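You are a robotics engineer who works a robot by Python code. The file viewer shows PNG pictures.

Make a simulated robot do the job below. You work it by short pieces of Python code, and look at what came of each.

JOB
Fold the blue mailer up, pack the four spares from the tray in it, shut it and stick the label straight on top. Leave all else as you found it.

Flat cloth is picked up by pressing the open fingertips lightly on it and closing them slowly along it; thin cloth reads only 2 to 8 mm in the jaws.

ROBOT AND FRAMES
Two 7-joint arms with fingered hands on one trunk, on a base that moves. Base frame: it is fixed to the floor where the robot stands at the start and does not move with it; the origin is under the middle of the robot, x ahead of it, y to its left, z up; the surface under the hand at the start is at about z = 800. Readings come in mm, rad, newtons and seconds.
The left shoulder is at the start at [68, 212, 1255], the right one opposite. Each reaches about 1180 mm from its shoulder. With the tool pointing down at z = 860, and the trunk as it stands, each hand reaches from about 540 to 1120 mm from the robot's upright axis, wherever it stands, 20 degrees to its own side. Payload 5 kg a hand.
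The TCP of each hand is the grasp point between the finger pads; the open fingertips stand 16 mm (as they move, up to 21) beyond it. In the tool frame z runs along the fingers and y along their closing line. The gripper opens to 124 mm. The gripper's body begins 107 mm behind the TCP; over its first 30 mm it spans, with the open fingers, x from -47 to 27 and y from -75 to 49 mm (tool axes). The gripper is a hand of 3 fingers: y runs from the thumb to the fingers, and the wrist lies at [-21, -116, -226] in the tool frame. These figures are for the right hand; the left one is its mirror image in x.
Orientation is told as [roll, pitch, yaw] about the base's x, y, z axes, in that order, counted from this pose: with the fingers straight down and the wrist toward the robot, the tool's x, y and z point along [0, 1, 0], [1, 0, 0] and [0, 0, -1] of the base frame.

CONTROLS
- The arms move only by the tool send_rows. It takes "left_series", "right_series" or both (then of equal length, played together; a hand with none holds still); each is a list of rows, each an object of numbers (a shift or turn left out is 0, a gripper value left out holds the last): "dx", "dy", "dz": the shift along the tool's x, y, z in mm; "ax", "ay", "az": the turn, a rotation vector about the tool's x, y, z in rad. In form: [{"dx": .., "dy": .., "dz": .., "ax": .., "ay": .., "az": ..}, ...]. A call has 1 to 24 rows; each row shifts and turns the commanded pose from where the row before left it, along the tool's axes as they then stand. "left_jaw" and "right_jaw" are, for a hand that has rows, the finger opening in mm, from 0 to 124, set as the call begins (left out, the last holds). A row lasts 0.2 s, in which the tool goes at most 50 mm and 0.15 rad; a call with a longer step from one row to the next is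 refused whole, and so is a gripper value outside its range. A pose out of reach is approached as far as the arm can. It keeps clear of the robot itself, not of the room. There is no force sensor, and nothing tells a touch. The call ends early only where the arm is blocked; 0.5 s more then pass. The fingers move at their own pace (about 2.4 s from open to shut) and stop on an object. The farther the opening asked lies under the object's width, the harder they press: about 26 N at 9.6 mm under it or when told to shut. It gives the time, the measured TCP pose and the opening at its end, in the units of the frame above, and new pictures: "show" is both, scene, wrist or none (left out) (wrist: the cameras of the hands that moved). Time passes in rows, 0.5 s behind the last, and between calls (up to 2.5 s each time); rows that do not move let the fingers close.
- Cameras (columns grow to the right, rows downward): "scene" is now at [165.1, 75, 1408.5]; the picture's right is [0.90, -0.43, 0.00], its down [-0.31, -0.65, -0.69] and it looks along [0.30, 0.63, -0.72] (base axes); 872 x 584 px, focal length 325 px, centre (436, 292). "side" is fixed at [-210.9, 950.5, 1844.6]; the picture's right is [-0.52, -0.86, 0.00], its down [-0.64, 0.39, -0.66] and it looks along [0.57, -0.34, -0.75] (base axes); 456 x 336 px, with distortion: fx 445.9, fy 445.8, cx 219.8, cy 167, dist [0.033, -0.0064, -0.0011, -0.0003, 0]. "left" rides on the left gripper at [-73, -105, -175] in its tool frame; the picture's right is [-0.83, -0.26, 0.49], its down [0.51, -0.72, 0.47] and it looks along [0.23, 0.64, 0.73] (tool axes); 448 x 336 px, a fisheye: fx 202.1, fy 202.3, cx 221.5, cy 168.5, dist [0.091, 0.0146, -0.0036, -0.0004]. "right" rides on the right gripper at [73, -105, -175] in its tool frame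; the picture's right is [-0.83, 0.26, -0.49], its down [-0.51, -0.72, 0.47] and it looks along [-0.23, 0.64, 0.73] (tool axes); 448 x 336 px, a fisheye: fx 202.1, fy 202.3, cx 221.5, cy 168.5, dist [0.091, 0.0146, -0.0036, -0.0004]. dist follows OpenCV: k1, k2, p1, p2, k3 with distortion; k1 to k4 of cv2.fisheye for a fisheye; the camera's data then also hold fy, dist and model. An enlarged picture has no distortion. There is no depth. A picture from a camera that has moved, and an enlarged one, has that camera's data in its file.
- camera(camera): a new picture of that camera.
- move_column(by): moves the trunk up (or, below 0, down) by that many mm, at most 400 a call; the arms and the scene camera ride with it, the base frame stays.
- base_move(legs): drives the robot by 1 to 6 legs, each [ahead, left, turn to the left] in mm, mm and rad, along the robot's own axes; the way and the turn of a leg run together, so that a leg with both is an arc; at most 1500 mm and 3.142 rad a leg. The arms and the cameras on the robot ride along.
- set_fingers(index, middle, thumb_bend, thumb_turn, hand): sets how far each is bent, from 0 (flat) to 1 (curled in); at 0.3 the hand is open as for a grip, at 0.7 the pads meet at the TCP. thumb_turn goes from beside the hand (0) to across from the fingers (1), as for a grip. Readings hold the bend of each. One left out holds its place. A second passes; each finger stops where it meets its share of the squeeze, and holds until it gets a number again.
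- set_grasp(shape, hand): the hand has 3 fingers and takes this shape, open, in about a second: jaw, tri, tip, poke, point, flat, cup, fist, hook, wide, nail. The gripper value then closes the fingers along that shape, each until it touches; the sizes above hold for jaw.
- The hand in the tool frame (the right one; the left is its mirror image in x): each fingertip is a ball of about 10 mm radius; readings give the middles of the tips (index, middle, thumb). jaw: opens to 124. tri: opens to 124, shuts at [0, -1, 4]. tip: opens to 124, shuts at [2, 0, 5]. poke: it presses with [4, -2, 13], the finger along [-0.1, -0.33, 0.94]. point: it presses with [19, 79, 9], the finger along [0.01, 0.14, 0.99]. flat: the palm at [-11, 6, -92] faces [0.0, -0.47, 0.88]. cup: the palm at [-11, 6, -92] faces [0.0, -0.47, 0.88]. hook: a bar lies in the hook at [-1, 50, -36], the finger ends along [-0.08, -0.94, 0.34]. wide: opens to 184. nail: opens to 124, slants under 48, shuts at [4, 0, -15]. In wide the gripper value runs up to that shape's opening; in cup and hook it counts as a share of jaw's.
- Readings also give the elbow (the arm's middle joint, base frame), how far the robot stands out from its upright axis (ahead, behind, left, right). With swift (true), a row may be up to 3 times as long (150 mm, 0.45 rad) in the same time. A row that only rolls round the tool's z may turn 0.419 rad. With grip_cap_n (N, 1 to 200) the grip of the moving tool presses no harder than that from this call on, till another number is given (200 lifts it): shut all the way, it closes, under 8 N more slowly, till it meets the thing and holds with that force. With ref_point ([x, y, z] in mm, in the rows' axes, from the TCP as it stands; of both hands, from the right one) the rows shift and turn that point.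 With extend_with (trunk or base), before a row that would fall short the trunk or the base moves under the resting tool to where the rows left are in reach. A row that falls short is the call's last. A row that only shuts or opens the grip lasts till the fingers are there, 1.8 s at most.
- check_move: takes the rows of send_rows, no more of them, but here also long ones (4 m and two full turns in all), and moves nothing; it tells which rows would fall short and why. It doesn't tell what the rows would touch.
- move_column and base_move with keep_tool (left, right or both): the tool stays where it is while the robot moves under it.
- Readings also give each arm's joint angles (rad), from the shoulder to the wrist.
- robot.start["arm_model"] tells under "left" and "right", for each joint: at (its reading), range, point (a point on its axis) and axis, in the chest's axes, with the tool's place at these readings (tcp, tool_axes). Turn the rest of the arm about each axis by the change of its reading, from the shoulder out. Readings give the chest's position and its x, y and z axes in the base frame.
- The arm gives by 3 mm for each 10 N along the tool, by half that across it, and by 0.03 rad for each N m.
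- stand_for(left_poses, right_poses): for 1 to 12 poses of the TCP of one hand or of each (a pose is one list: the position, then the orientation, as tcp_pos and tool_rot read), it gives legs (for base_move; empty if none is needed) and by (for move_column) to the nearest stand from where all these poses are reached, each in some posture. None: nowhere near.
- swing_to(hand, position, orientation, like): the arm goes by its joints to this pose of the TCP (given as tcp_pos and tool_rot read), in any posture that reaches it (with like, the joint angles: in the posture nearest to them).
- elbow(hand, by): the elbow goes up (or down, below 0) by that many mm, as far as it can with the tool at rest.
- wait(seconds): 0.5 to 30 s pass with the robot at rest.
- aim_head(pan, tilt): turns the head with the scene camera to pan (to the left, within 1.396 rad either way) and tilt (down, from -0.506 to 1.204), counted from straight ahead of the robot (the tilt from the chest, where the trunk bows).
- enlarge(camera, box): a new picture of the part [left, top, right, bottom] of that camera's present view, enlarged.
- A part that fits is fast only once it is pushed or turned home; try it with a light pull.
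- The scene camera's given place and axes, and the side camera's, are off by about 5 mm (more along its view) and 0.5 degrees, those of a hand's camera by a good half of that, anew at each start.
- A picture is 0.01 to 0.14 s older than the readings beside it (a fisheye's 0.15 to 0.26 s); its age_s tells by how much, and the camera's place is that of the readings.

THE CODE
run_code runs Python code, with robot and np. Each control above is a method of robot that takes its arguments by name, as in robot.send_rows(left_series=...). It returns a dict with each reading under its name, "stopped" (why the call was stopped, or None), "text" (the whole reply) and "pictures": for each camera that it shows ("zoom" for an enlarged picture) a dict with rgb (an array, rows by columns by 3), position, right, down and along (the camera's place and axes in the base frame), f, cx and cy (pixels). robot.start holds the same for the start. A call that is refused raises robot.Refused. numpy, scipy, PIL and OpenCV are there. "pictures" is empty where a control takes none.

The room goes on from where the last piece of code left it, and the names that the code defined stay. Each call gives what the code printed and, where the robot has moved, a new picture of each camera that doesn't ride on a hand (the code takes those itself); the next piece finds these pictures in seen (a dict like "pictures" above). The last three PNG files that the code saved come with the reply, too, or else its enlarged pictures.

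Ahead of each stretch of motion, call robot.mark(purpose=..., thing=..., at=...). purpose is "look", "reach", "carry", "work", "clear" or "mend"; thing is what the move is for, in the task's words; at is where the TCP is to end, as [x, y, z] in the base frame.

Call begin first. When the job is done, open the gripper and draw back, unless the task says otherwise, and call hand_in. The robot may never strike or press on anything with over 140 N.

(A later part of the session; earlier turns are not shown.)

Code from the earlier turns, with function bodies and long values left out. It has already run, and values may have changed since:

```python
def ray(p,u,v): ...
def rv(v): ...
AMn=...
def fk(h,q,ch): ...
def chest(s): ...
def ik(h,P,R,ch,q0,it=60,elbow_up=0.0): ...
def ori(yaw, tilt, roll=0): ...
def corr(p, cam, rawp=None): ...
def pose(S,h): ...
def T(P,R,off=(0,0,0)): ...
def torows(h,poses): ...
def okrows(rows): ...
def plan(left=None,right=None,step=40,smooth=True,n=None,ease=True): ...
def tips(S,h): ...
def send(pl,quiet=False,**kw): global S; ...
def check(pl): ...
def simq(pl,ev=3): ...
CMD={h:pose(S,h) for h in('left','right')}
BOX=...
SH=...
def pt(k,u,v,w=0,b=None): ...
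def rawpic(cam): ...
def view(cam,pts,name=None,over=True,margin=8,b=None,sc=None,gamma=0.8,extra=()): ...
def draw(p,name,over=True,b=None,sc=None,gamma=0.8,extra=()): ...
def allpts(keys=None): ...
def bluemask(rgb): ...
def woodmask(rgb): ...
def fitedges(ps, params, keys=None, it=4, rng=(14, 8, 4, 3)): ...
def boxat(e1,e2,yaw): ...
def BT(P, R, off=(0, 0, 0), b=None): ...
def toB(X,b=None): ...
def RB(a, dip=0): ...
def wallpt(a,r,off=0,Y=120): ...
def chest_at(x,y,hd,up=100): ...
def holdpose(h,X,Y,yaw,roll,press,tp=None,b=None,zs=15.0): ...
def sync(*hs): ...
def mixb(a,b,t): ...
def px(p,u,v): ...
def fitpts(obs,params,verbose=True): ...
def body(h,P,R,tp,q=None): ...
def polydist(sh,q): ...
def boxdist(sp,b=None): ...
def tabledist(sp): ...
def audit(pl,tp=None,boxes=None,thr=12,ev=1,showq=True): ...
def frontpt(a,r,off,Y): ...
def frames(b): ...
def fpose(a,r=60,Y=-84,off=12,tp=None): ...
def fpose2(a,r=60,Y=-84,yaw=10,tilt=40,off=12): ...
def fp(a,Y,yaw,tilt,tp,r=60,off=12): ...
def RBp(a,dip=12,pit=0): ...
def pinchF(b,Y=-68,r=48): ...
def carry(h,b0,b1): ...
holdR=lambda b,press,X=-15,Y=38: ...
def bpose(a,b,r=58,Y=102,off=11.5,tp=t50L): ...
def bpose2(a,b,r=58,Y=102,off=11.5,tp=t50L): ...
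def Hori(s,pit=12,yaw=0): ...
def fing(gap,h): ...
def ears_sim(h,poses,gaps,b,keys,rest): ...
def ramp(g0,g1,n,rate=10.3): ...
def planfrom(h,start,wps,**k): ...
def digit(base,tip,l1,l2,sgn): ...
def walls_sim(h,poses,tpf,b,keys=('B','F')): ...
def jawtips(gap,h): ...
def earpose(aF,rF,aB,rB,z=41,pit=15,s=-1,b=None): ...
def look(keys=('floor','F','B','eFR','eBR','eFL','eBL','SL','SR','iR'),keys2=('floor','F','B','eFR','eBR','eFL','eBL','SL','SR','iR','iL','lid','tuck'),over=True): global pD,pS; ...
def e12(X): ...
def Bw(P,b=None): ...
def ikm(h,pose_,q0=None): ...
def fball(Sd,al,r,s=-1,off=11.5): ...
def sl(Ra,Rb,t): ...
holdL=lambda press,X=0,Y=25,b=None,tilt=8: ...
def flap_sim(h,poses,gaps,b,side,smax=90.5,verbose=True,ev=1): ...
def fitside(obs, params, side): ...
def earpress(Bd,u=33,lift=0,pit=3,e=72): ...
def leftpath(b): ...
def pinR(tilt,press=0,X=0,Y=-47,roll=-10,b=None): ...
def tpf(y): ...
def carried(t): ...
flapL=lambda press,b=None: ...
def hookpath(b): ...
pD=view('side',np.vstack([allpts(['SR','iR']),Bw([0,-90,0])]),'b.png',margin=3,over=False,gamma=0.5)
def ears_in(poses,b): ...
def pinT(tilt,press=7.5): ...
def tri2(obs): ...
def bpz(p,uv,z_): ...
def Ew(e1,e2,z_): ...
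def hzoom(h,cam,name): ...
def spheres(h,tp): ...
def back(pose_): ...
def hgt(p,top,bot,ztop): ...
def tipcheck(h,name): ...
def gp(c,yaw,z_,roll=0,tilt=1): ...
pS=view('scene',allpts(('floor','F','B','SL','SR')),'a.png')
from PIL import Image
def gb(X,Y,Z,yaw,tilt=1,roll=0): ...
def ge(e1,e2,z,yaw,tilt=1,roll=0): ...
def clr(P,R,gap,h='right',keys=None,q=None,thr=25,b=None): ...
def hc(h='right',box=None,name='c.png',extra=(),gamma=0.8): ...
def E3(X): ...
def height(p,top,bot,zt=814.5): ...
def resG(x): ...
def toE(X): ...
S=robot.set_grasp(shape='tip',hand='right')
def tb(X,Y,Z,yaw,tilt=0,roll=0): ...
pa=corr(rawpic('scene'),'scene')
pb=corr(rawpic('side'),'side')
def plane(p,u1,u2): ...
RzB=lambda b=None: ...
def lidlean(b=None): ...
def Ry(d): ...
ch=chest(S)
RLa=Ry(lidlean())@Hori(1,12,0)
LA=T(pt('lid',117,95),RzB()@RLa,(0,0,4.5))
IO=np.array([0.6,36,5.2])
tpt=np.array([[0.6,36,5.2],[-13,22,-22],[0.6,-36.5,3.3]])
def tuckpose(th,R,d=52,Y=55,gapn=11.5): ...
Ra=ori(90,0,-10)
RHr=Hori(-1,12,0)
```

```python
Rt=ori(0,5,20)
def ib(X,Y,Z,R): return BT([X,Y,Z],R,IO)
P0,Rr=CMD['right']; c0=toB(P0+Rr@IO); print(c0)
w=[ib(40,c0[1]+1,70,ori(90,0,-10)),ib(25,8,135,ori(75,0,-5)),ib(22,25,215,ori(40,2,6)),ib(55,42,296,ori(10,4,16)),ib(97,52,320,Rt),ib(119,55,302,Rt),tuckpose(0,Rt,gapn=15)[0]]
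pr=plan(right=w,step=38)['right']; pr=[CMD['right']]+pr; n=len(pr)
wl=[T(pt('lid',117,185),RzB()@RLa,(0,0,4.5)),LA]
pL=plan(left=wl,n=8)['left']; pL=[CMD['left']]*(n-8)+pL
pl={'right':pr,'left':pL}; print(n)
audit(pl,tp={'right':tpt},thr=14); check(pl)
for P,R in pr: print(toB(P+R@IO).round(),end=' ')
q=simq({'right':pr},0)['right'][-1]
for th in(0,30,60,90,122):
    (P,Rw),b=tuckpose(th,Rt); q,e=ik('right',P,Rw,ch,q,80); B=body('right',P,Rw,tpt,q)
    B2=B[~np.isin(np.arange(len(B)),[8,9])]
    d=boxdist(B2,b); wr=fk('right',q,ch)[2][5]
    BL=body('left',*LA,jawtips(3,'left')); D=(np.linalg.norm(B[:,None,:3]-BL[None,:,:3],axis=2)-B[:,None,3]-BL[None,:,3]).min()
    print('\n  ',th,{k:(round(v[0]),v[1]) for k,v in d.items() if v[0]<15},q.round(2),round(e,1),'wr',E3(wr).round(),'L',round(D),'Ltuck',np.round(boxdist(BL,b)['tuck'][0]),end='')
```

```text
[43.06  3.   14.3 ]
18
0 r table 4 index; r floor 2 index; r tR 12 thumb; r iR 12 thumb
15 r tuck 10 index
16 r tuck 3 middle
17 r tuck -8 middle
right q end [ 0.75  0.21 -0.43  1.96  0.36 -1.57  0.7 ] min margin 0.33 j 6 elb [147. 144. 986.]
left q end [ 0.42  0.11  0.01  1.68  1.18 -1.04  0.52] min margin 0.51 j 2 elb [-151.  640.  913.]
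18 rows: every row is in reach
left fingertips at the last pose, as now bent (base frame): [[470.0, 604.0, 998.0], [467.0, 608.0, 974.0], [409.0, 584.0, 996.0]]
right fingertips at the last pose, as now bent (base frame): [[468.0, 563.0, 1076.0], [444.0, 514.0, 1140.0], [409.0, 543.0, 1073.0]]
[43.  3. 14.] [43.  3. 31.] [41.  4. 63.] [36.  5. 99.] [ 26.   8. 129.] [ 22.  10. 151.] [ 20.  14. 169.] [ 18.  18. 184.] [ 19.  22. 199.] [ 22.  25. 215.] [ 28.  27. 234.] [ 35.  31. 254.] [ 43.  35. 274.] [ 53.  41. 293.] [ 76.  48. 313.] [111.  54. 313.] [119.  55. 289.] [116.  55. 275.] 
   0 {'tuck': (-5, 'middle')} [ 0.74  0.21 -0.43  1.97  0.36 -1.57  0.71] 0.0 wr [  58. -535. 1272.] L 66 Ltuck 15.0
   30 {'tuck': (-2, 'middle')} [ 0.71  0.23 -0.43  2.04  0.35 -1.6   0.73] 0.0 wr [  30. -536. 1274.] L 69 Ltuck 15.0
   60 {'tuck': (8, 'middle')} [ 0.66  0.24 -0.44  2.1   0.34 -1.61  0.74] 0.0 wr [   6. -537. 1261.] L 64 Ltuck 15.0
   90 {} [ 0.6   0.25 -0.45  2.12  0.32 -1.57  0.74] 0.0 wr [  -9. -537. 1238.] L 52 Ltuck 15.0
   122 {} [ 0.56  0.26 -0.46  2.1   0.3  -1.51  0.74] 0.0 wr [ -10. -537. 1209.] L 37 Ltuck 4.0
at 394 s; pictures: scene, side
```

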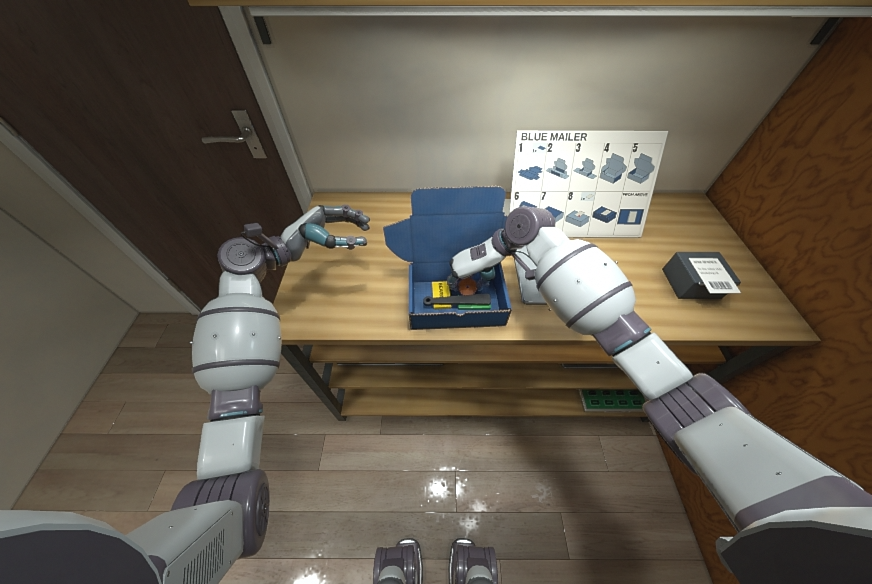

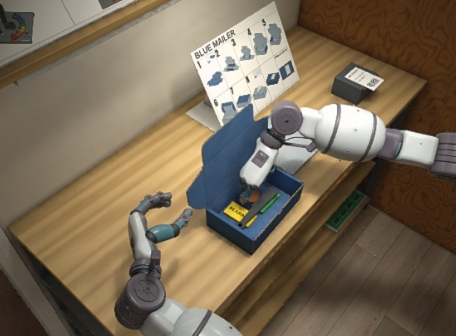

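```python
LA=T(pt('lid',114,95),RzB()@RLa,(0,0,4.5))
w=[ib(40,c0[1]+1,70,ori(90,0,-10)),ib(25,8,135,ori(75,0,-5)),ib(22,25,215,ori(40,2,6)),ib(55,42,300,ori(10,4,16)),ib(97,52,324,Rt),ib(120,55,306,Rt),tuckpose(0,Rt,gapn=16)[0]]
pr=plan(right=w,step=32)['right']; pr=[CMD['right']]+pr; n=len(pr)
wl=[T(pt('lid',115,185),RzB()@RLa,(0,0,4.5)),LA]
pL=plan(left=wl,n=9)['left']; pL=[CMD['left']]*(n-9)+pL
pl={'right':pr,'left':pL}; print(n)
robot.mark(purpose='reach',thing='tuck flap of the blue mailer',at=[float(x) for x in w[-1][0]])
send(pl,right_jaw=53)
look(('floor','F','lid','tuck','dL','dR'))
pH=hc('left')
```

```text
21
right P [ 441.5  551.4 1075.5] err [-0.6 -0.3 -2.1] [0.1 0.1 0.1] gap 53.6 bend [0.52, 0.93, 0.52, 1.0] elb [157.2, 131.9, 992.4] 
   tips [[475.5, 564.4, 1073.7], [444.1, 518.0, 1124.2], [405.6, 540.3, 1069.5]] tool [[0.0, 36.1, 5.0], [-13.5, -4.0, -57.4], [-0.3, -37.9, 3.0]] 
   q [0.761, 0.241, -0.456, 1.957, 0.384, -1.548, 0.735]
left P [437.5 599.9 991.2] err [-0.5  1.2  0.5] [ 0.1 -0.2  0.1] gap 44.3 bend [0.56, 0.56, 0.56, 1.0] elb [-167.4, 684.5, 922.9] 
   tips [[469.5, 605.0, 995.3], [466.6, 608.2, 972.4], [407.3, 585.2, 993.3]] tool [[-8.1, 31.3, 4.6], [15.2, 31.8, 5.4], [0.2, -33.5, 3.6]] 
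   q [0.426, 0.22, -0.099, 1.674, 1.253, -0.932, 0.555]
L [[125.0, 95.0, 195.0], [123.0, 99.0, 172.0], [60.0, 97.0, 193.0]] R [[117.0, 54.0, 273.0], [72.0, 21.0, 324.0], [43.0, 55.0, 269.0]]
at 400 s; pictures: scene, side, a.png, b.png, c.png
```

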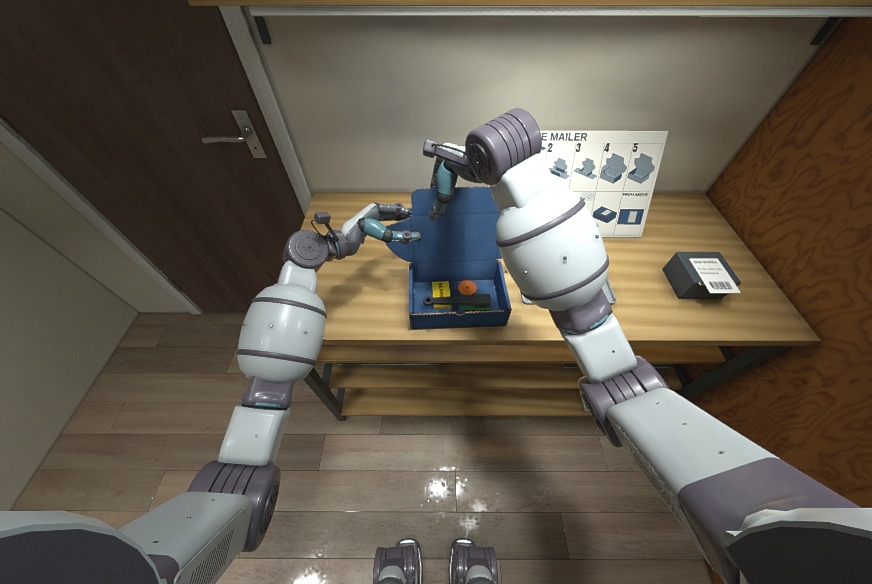

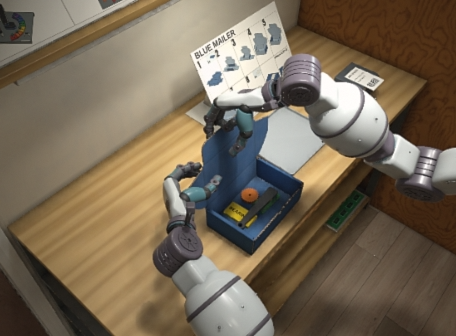

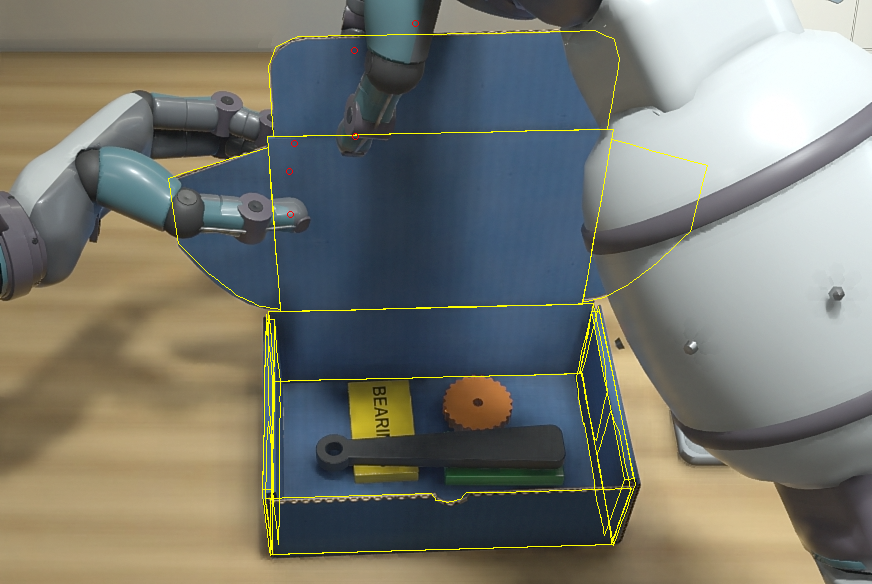

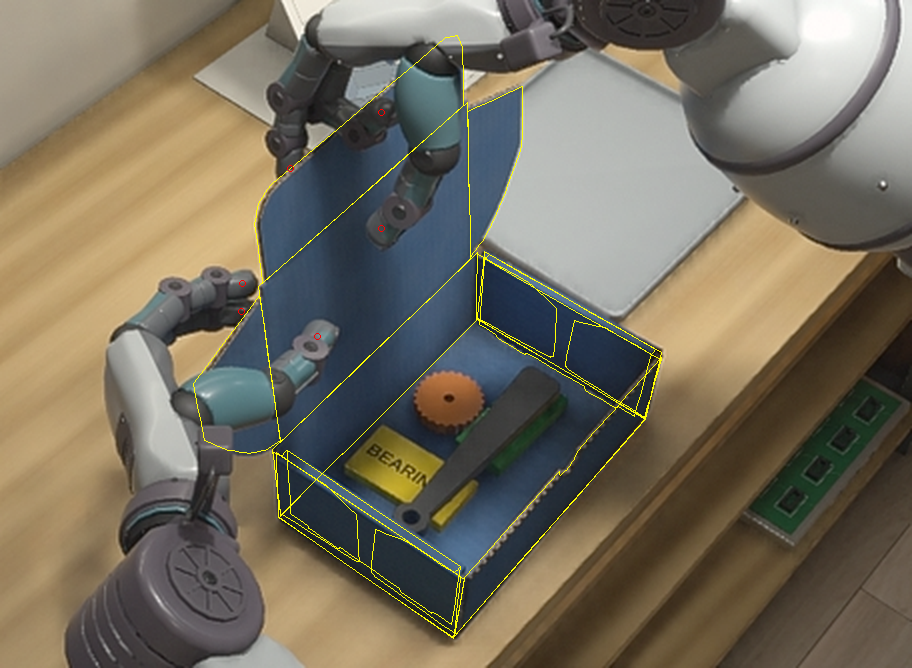

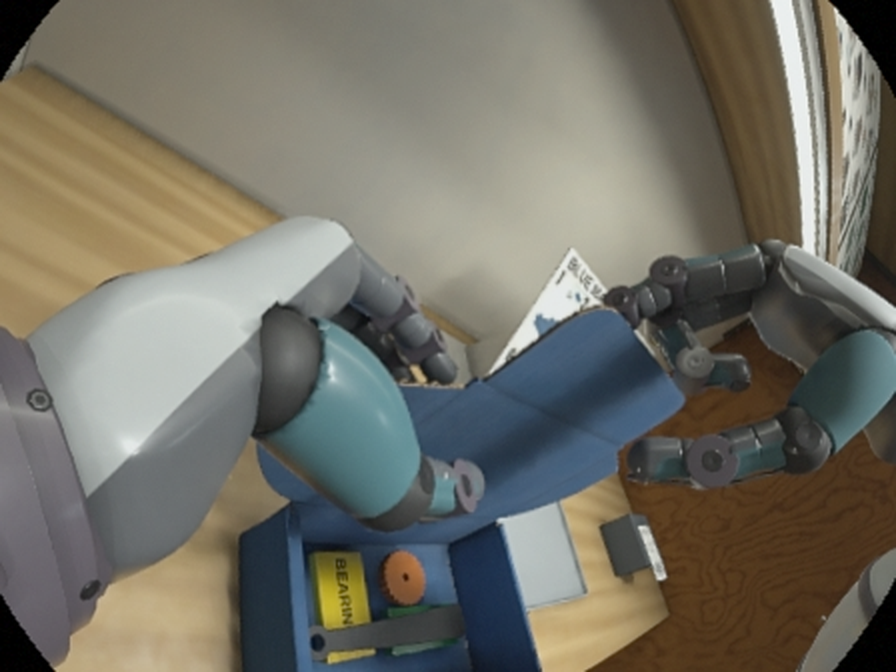

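```python
robot.mark(purpose='work',thing='lid of the blue mailer',at=[float(x) for x in LA[0]])
send({'left':[CMD['left']]},left_jaw=0,grip_cap_n=18)
look(('floor','F','lid','tuck','dL','dR'))
```

```text
left P [437.4 598.6 991.2] err [-0.6 -0.1  0.5] [ 0.1 -0.2  0.1] gap 2.4 bend [0.7, 0.7, 0.71, 1.0] elb [-166.6, 682.3, 923.1] 
   tips [[449.0, 596.7, 997.1], [445.1, 600.5, 973.7], [430.3, 593.1, 991.5]] tool [[-7.9, 9.7, 4.2], [16.2, 9.5, 4.3], [-0.1, -8.5, 2.8]] 
   q [0.426, 0.22, -0.099, 1.674, 1.251, -0.932, 0.555]
L [[103.0, 94.0, 197.0], [101.0, 99.0, 173.0], [84.0, 97.0, 191.0]] R [[117.0, 54.0, 274.0], [71.0, 21.0, 324.0], [43.0, 55.0, 269.0]]
at 402 s; pictures: scene, side, a.png, b.png
```

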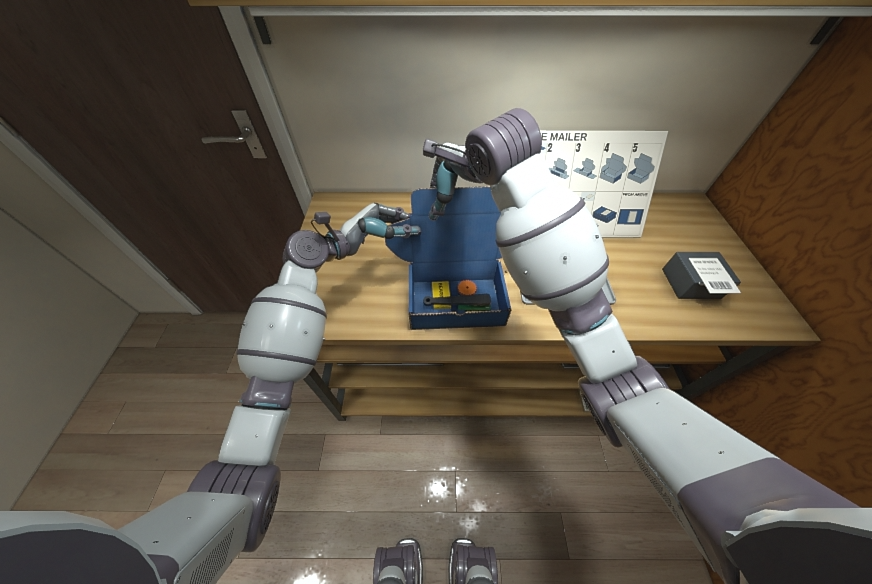

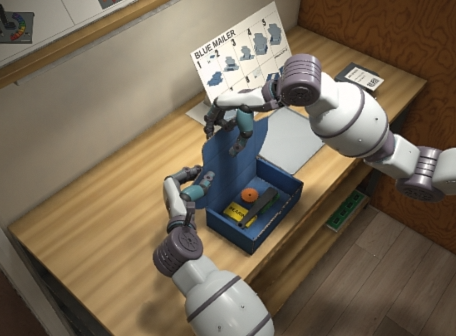

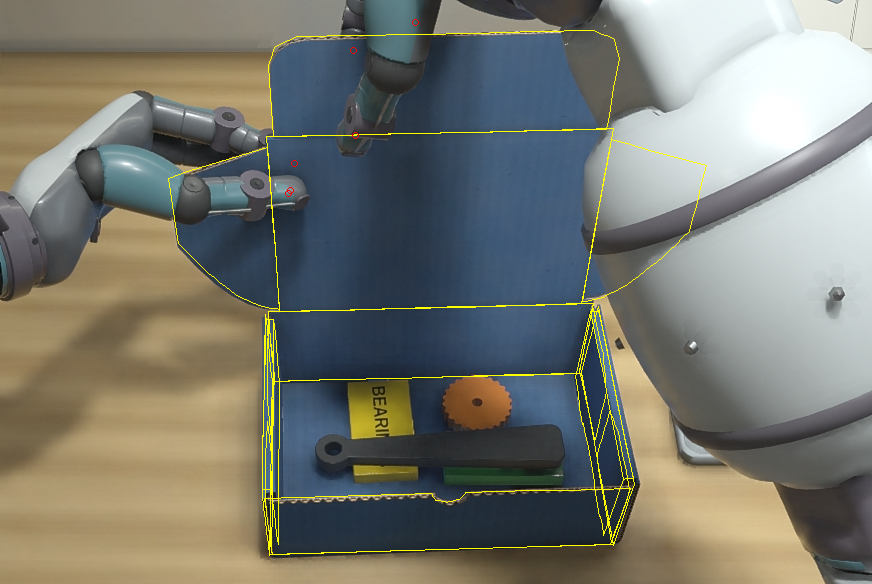

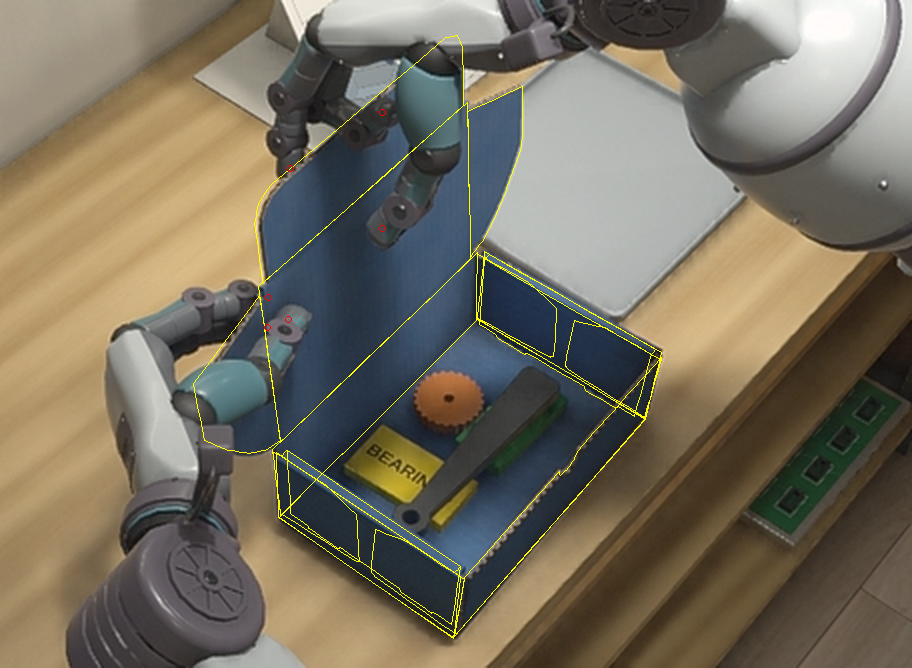

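```python
BOX['lid']=-0.8
ths=[0,8,19,31,43,55,67,79,91,102,111,118,121]
pr=[tuckpose(th,Rt,d=51,gapn=11.5)[0] for th in ths]
PLa,RLw=CMD['left']; dn=-(frames(BOX)['lid'][:3,0])
pL=[(PLa+dn*1.5,RLw)]*len(pr)
print(okrows(torows('right',pr)))
robot.mark(purpose='work',thing='tuck flap of the blue mailer',at=[float(x) for x in pr[-1][0]])
send({'right':pr,'left':pL})
BOX['tuck']=121
look(('floor','F','lid','tuck','dL','dR'))
pH=hc('left')
```

```text
True
right P [ 373.   525.8 1017.5] err [-0.4 -1.   2.1] [ 0.1 -0.4  0.1] gap 51.2 bend [0.54, 0.93, 0.52, 1.0] elb [91.9, 86.4, 950.9] 
   tips [[404.4, 537.6, 1015.3], [375.1, 492.4, 1066.2], [337.2, 514.8, 1011.2]] tool [[-0.5, 33.2, 5.4], [-13.5, -4.0, -57.4], [-0.3, -37.9, 3.0]] 
   q [0.581, 0.298, -0.487, 2.114, 0.311, -1.497, 0.78]
left P [438.2 598.  988.7] err [ 0.4 -0.7 -0.5] [ 0.2 -0.5 -0.1] gap 0.0 bend [0.71, 0.66, 0.7, 1.0] elb [-167.2, 680.9, 918.7] 
   tips [[444.2, 595.8, 995.8], [450.2, 599.1, 971.5], [429.2, 590.8, 987.2]] tool [[-8.2, 4.3, 2.5], [15.2, 13.1, 6.3], [1.6, -10.7, 4.2]] 
   q [0.426, 0.216, -0.099, 1.669, 1.262, -0.929, 0.539]
L [[98.0, 94.0, 195.0], [105.0, 96.0, 171.0], [82.0, 95.0, 187.0]] R [[41.0, 53.0, 215.0], [-2.0, 21.0, 266.0], [-30.0, 55.0, 211.0]]
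at 405 s; pictures: scene, side, a.png, b.png, c.png
```

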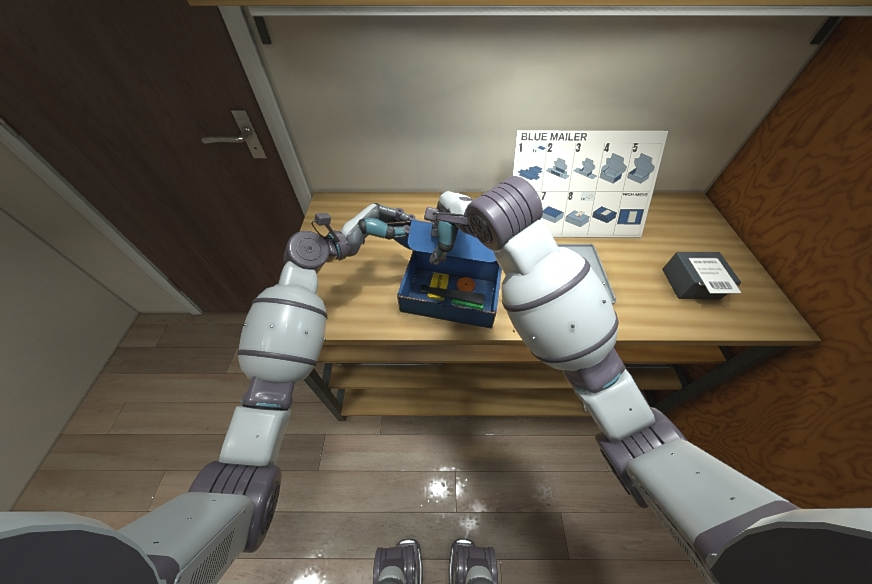

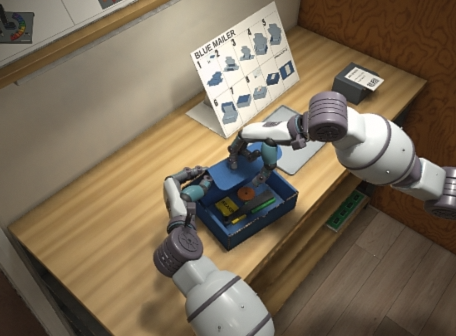

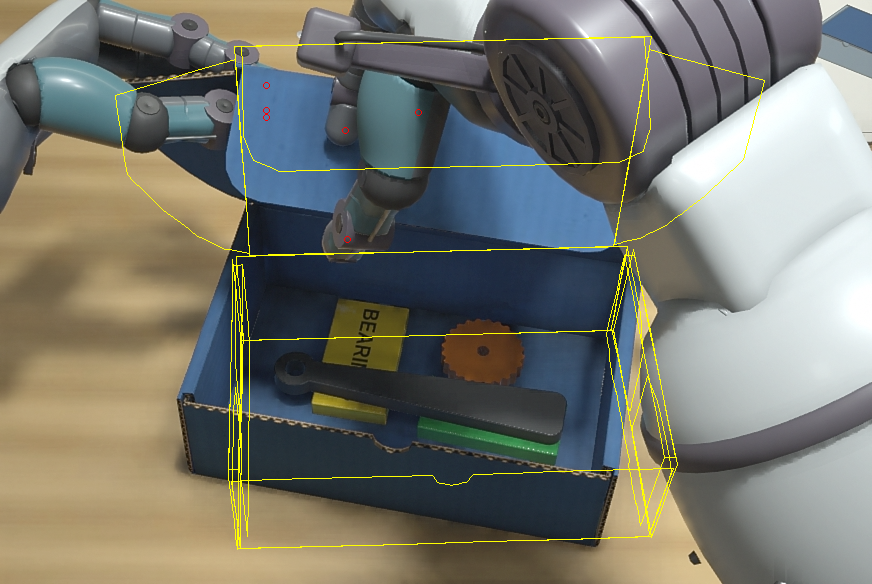

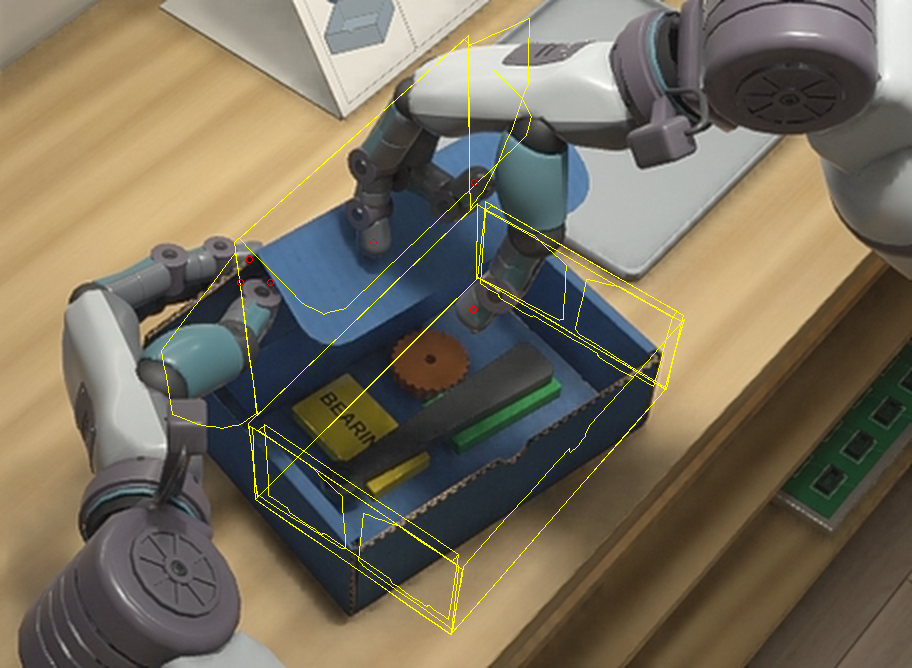

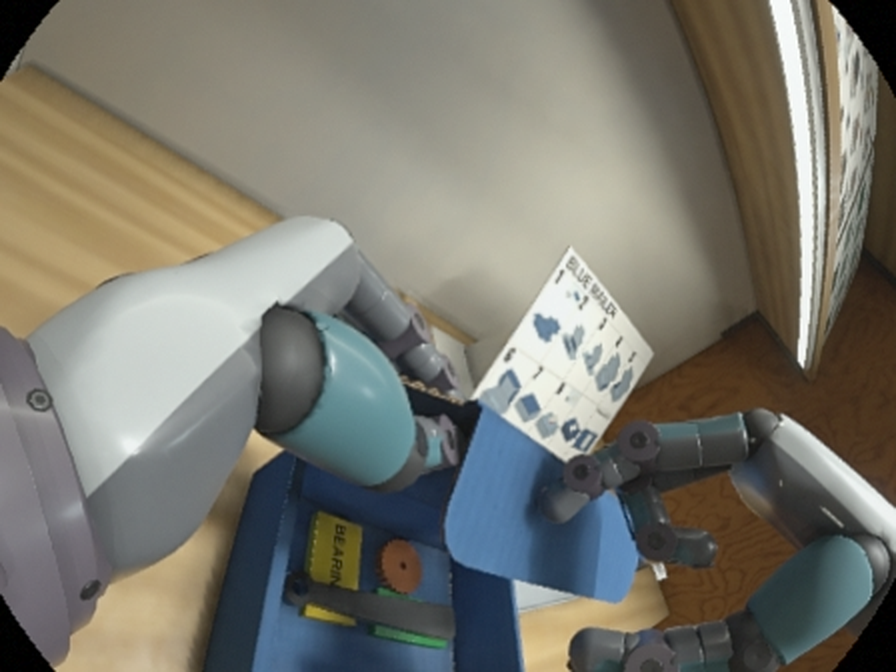

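```python
obs=[(pS,(186,398),'F',(76,-118.3)),(pS,(612,470),'F',(76,118.3)),(pS,(193,472),'F',(0,-118.3)),(pS,(597,545),'F',(0,118.3)),(pS,(393,452),'F',(65,0)),
(pD,(354,548),'F',(76,-118.3)),(pD,(352,613),'F',(0,-118.3)),(pD,(658,352),'F',(76,118.3)),(pD,(648,424),'F',(0,118.3)),
(pS,(243,66),'tuck',(0,106)),(pD,(262,244),'tuck',(0,106)),(pH,(482,402),'tuck',(0,106)),(pS,(250,198),'lid',(0,110)),
(pS,(237,188),'tuck',(63,101)),(pD,(318,338),'tuck',(63,101)),(pH,(450,556),'tuck',(63,101)),(pH,(630,597),'tuck',(63,-101)),(pD,(588,190),'tuck',(63,-101))]
BOX['tuck']=80
fitpts(obs,['x','y','yaw','lid','tuck'])
look(('floor','F','lid','tuck','dL','dR'))
pH=hc('left',[130,150,340,330]); draw(pH,'c.png',True,None,2)
print(e12([BOX['x'],BOX['y'],0]))
```

```text
{'x': 401.77, 'y': 492.44, 'yaw': 6.14, 'lid': 21.42, 'tuck': 98.61} res [ 2.3  2.7  2.5  3.1  2.   3.9  2.1  1.8  5.   1.5  7.4  1.8 11.3  5.   4.3  5.1  2.8  3.7]
L [[53.0, 98.0, 195.0], [60.0, 101.0, 171.0], [38.0, 95.0, 187.0]] R [[7.0, 45.0, 215.0], [-26.0, 3.0, 266.0], [-62.0, 29.0, 211.0]]
[[ 137.44 -480.58]]
at 405 s; pictures: a.png, b.png, c.png
```

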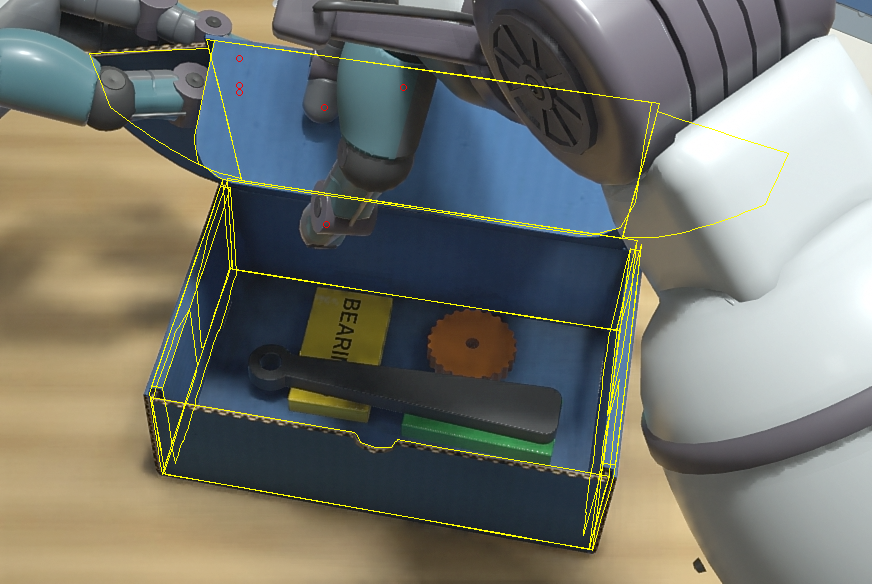

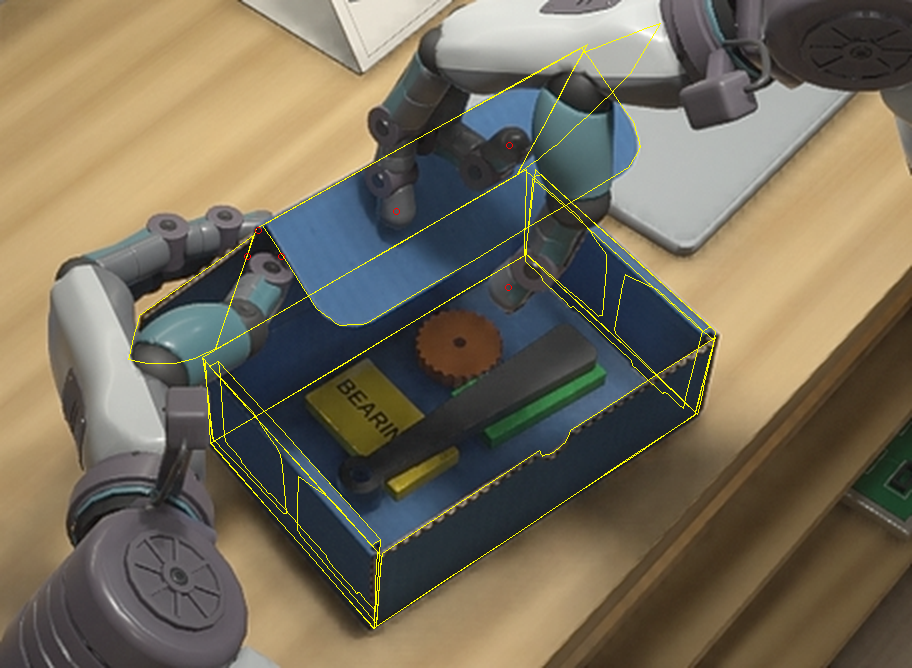

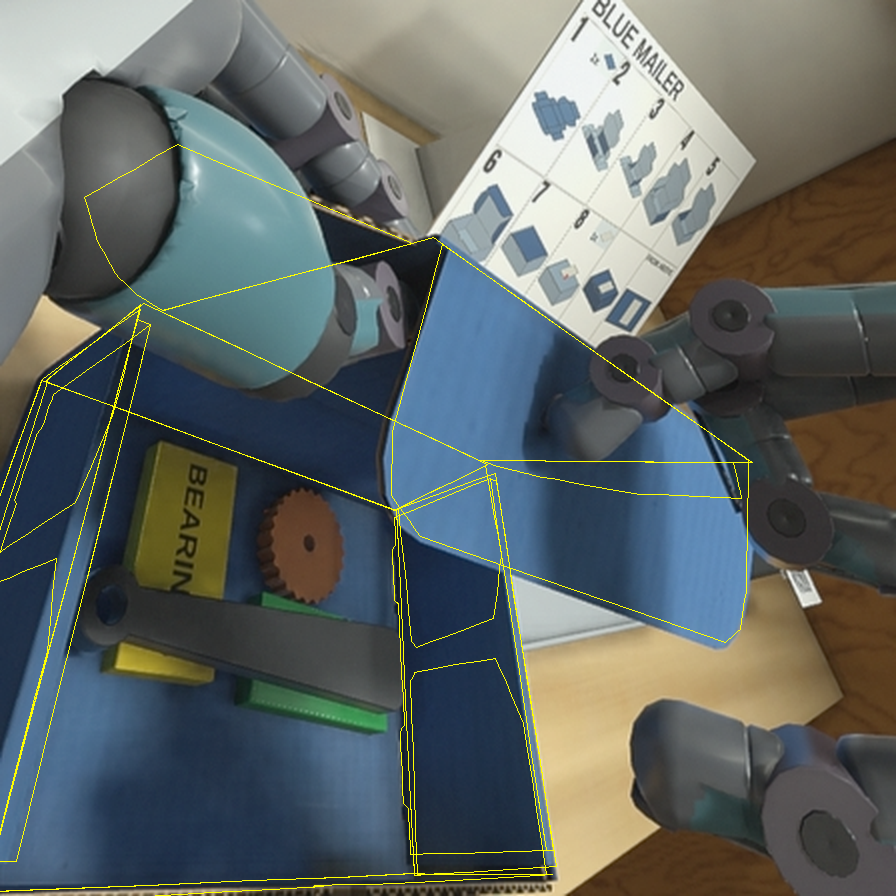

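```python
Pr,Rr=CMD['right']; f=frames(BOX)['tuck']; it=tips(S,'right')[0]; print(np.linalg.inv(f)@[*it,1])
loc=(np.linalg.inv(f)@[*it,1])[:3]
pr=[]
for th,d in((101,loc[0]+2),(107,loc[0]+5),(114,loc[0]+7),(120,loc[0]+8),(123,loc[0]+8)):
    b=dict(BOX); b['tuck']=th; pr.append((Pr+pt('tuck',d,loc[1],loc[2],b)-it,Rr)); print(toB(pr[-1][0]+Rr@IO).round(1),boxdist(body('left',*CMD['left'],S['left_fingertips']),b)['tuck'])
PLa,RLw=CMD['left']; dn=-(frames(BOX)['lid'][:3,0])
pL=[(PLa+dn*2,RLw)]*len(pr)
send({'right':pr,'left':pL})
BOX['tuck']=121
look(('floor','F','lid','tuck','dL','dR'))
pH=hc('left',[130,150,340,330]); draw(pH,'c.png',True,None,2)
```

```text
[29.1  44.62 -9.4   1.  ]
[  8.9  47.1 211. ] (np.float64(6.0255283058829905), 'thumb')
[  7.3  47.1 206. ] (np.float64(3.8008096148769868), 'thumb')
[  7.4  47.1 200.7] (np.float64(1.1146185711359007), 'thumb')
[  8.7  47.1 196.5] (np.float64(-1.1628831162782134), 'thumb')
[  9.8  47.1 194.9] (np.float64(-2.246366441470573), 'thumb')
right P [ 370.7  527.  1000.5] err [-2.1  0.2  3.4] [ 0.2 -0.4  0.1] gap 52.5 bend [0.53, 0.93, 0.51, 1.0] elb [82.1, 81.3, 946.6] 
   tips [[404.5, 540.1, 998.5], [372.8, 493.6, 1049.2], [334.9, 516.0, 994.2]] tool [[-0.1, 35.9, 5.6], [-13.5, -4.0, -57.4], [-0.3, -37.9, 3.0]] 
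   q [0.557, 0.3, -0.494, 2.1, 0.298, -1.463, 0.777]
left P [437.6 599.2 988.8] err [-0.8  0.4  1.5] [ 0.2 -0.7 -0.2] gap 1.0 bend [0.71, 0.67, 0.7, 1.0] elb [-164.3, 679.4, 922.3] 
   tips [[446.5, 597.3, 997.0], [450.3, 601.7, 973.4], [430.0, 593.7, 987.8]] tool [[-9.6, 7.0, 2.9], [13.6, 14.0, 4.8], [1.2, -8.9, 2.9]] 
   q [0.429, 0.216, -0.098, 1.663, 1.269, -0.929, 0.531]
L [[56.0, 99.0, 196.0], [60.0, 103.0, 173.0], [39.0, 98.0, 187.0]] R [[8.0, 47.0, 198.0], [-29.0, 4.0, 249.0], [-64.0, 31.0, 194.0]]
at 407 s; pictures: scene, side, a.png, b.png, c.png
```

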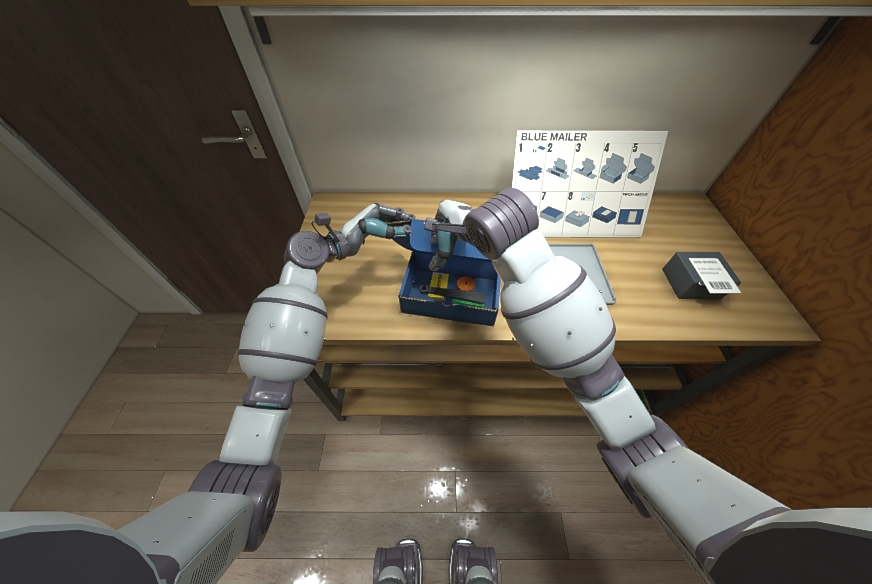

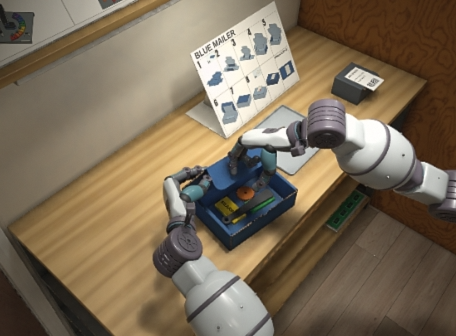

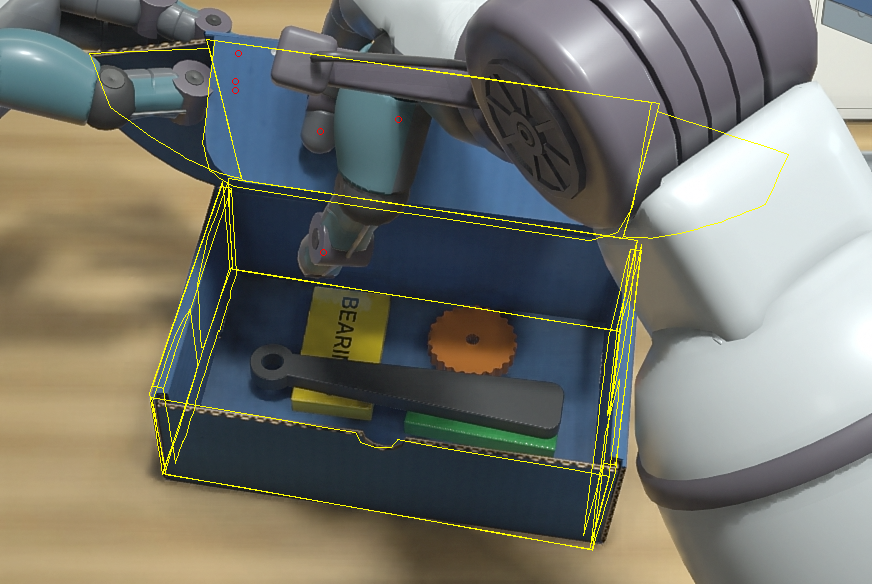

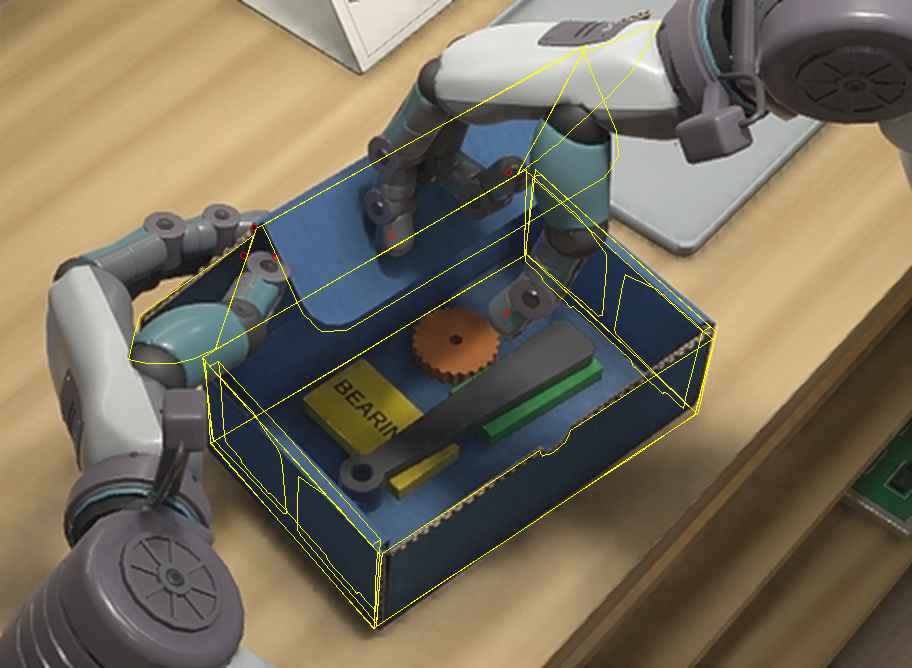

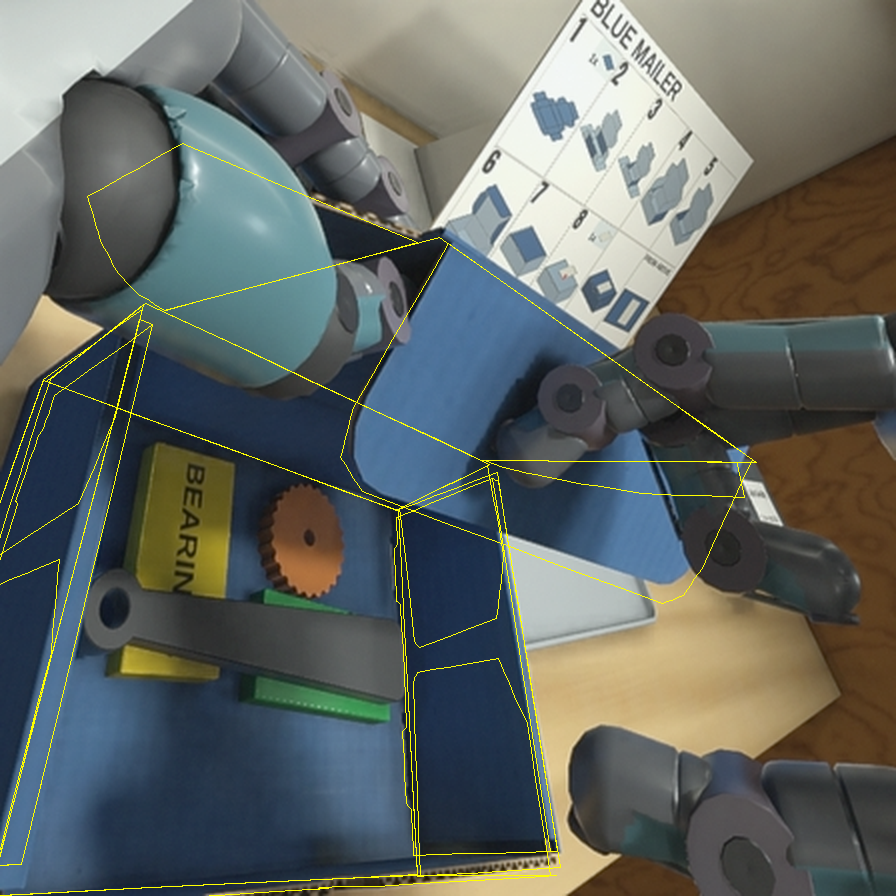

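```python
obs=[(pS,(157,404),'F',(76,-118.3)),(pS,(617,468),'F',(76,118.3)),(pS,(168,478),'F',(0,-118.3)),(pS,(603,541),'F',(0,118.3)),(pS,(380,447),'F',(65,0)),
(pD,(385,553),'F',(76,-118.3)),(pD,(380,627),'F',(0,-118.3)),(pD,(712,334),'F',(76,118.3)),(pD,(699,409),'F',(0,118.3)),
(pS,(213,33),'tuck',(0,106)),(pD,(264,222),'tuck',(0,106)),(pH,(447,232),'tuck',(0,106)),
(pS,(212,172),'tuck',(63,101)),(pD,(312,318),'tuck',(63,101)),(pH,(358,478),'tuck',(63,101)),(pH,(680,580),'tuck',(63,-101))]
fitpts(obs,['x','y','yaw','lid','tuck'])
def Rf(s,psi,pit=12,rol=0,b=None): return RzB(b)@rv([0,0,np.radians(s*psi)])@Hori(s,pit,0)@rv([0,0,np.radians(rol*s)])
PO={'left':np.array([0,0,4.3]),'right':np.array([0.5,0,4.3])}
def flap_pose(h,b,psi,d=52,a=100,pit=12,rol=0,w=0):
    s=1 if h=='left' else -1
    return T(pt('dL' if s>0 else 'dR',d,-s*a,w,b),Rf(s,psi,pit,rol,b),PO[h])
def bx(th,lam,tuck=58,b0=None):
    b=dict(b0 or BOX); b.update(dL=th,dR=th,lid=180-b['B']-lam,tuck=tuck); return b
tpR=lambda g:np.array([[0.5,g/2+10,5.2],[-13,8,-50],[0.5,-g/2-10.5,3.3]])
qL=np.array(S['left_joint angles']); qR=np.array(S['right_joint angles'])
for th,lam,psi in[(0,93,5),(20,92,30),(45,91,55),(70,90,62),(97,88,62),(97,70,62),(95,55,62),(93,48,62)]:
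    b=bx(th,lam); out=[]; Bs={}
    for h in('left','right'):
        P,R=flap_pose(h,b,psi); q,e=ik(h,P,R,ch,qL if h=='left' else qR,100)
        if h=='left': qL=q
        else: qR=q
        Bs[h]=body(h,P,R,jawtips(5,h) if h=='left' else tpR(5),q)
        d=boxdist(Bs[h],b); out.append((h[0],{k:(round(v[0]),v[1]) for k,v in d.items() if v[0]<16 and k not in('dL','dR')},q.round(2).tolist(),round(e,1),fk(h,q,ch)[2][3].round().tolist()))
    D=np.linalg.norm(Bs['left'][:,None,:3]-Bs['right'][None,:,:3],axis=2)-Bs['left'][:,None,3]-Bs['right'][None,:,3]
    print(th,lam,psi,'hands',round(D.min())); [print('    ',o) for o in out]
```

```text
{'x': 402.96, 'y': 491.61, 'yaw': 7.57, 'lid': 20.05, 'tuck': 120.29} res [1.3 1.4 1.  4.3 1.  2.  1.4 2.2 3.3 2.  1.8 1.6 2.5 7.1 5.9 2.2]
0 93 5 hands 302
     ('l', {}, [0.58, 0.26, -0.07, 1.38, 1.53, -1.05, 0.2], np.float64(0.0), [-112.0, 724.0, 953.0])
     ('r', {}, [0.28, 0.41, 0.04, 1.7, 1.45, -0.75, 0.43], np.float64(0.0), [-13.0, -18.0, 932.0])
20 92 30 hands 285
     ('l', {}, [0.34, 0.19, -0.04, 1.73, 1.05, -0.68, 0.63], np.float64(0.0), [-200.0, 660.0, 906.0])
     ('r', {}, [0.12, 0.11, 0.14, 1.96, 0.69, -0.59, 0.91], np.float64(0.0), [-122.0, 87.0, 889.0])
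45 91 55 hands 76
     ('l', {}, [0.18, -0.23, 0.09, 1.92, 0.34, -0.57, 0.89], np.float64(0.0), [-211.0, 454.0, 898.0])
     ('r', {}, [0.06, -0.31, 0.17, 2.06, -0.13, -0.47, 1.28], np.float64(0.0), [-210.0, 268.0, 908.0])
70 90 62 hands 4
     ('l', {}, [0.12, -0.31, 0.05, 1.96, 0.05, -0.49, 1.08], np.float64(0.0), [-226.0, 405.0, 909.0])
     ('r', {}, [0.02, -0.37, 0.09, 2.06, -0.58, -0.44, 1.66], np.float64(0.0), [-234.0, 292.0, 919.0])
97 88 62 hands -18
     ('l', {}, [0.09, -0.36, 0.02, 1.97, 0.02, -0.47, 1.07], np.float64(0.0), [-231.0, 383.0, 915.0])
     ('r', {}, [0.0, -0.37, 0.03, 2.05, -0.71, -0.45, 1.78], np.float64(0.0), [-242.0, 292.0, 920.0])
97 70 62 hands -9
     ('l', {}, [0.02, -0.33, 0.01, 1.99, 0.05, -0.42, 1.07], np.float64(0.0), [-265.0, 384.0, 913.0])
     ('r', {}, [-0.07, -0.38, 0.02, 2.06, -0.78, -0.39, 1.85], np.float64(0.0), [-273.0, 284.0, 926.0])
95 55 62 hands 3
     ('l', {}, [-0.02, -0.3, 0.0, 1.97, 0.07, -0.37, 1.07], np.float64(0.0), [-288.0, 390.0, 911.0])
     ('r', {}, [-0.12, -0.38, 0.02, 2.04, -0.85, -0.34, 1.94], np.float64(0.0), [-291.0, 278.0, 930.0])
93 48 62 hands 10
     ('l', {'SL': (10, 'middle'), 'tL': (10, 'middle'), 'iL': (11, 'middle')}, [-0.04, -0.29, 0.0, 1.96, 0.09, -0.34, 1.07], np.float64(0.0), [-296.0, 394.0, 910.0])
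     ('r', {}, [-0.13, -0.38, 0.03, 2.02, -0.89, -0.31, 1.98], np.float64(0.0), [-298.0, 276.0, 931.0])
at 407 s; pictures: none, as the robot has not moved
```

```python
bU=bx(0,93.5,58)
Pr,Rr=CMD['right']; c0=toB(Pr+Rr@IO); Rb=RzB().T@Rr
tgtR=flap_pose('right',bU,5,d=90); Rb1=RzB().T@tgtR[1]; c1=toB(tgtR[0]+tgtR[1]@IO); print(c0,c1)
w=[ib(c0[0]+2,c0[1]-2,255,Rb),ib(25,15,298,sl(Rb,Rb1,0.12)),ib(65,-95,305,sl(Rb,Rb1,0.45)),ib(112,-195,255,sl(Rb,Rb1,0.85)),tgtR]
pr=plan(right=w,step=34)['right']; n=len(pr)
tgtL=flap_pose('left',bU,5)
b1=dict(BOX); b1['lid']=6
mid=T(pt('lid',110,115,0,b1),sl(CMD['left'][1],tgtL[1],0.6),PO['left'])
pL=plan(left=[mid,tgtL],n=8)['left']; pL=[CMD['left']]*2+pL; pL+=[pL[-1]]*(n-len(pL))
pl={'right':pr,'left':pL}; print(n)
boxes=[]
for i in range(n):
    b=dict(BOX); b['tuck']=float(np.interp(i,[0,1,2,3],[110,80,58,58])); b['lid']=float(np.interp(i,[1,5,7],[20,6,0.6])); boxes.append(b)
audit(pl,tp={'right':tpR(53),'left':jawtips(44,'left')},boxes=boxes,thr=12); check(pl)
```

```text
[  9.9   47.81 194.88] [ 124.4  -202.24  175.53]
13
0 hands 29 thumb/index; l lid 11 middle; l tuck -8 thumb; l dL 10 palm; r tuck -0 index
1 l lid 11 middle; l tuck 10 thumb; l dL 10 palm
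2 l lid 11 middle; l dL 12 middle
right q end [ 0.31  0.22  0.29  1.68  1.35 -1.02  0.34] min margin 0.35 j 4 elb [-21.  60. 909.]
left q end [ 0.58  0.25 -0.06  1.37  1.52 -1.06  0.2 ] min margin 0.62 j 2 elb [-110.  720.  952.]
13 rows: every row is in reach
left fingertips at the last pose, as now bent (base frame): [[476.0, 665.0, 985.0], [483.0, 669.0, 962.0], [460.0, 663.0, 975.0]]
right fingertips at the last pose, as now bent (base frame): [[551.0, 307.0, 975.0], [515.0, 242.0, 976.0], [478.0, 302.0, 976.0]]
at 407 s; pictures: scene, side
```

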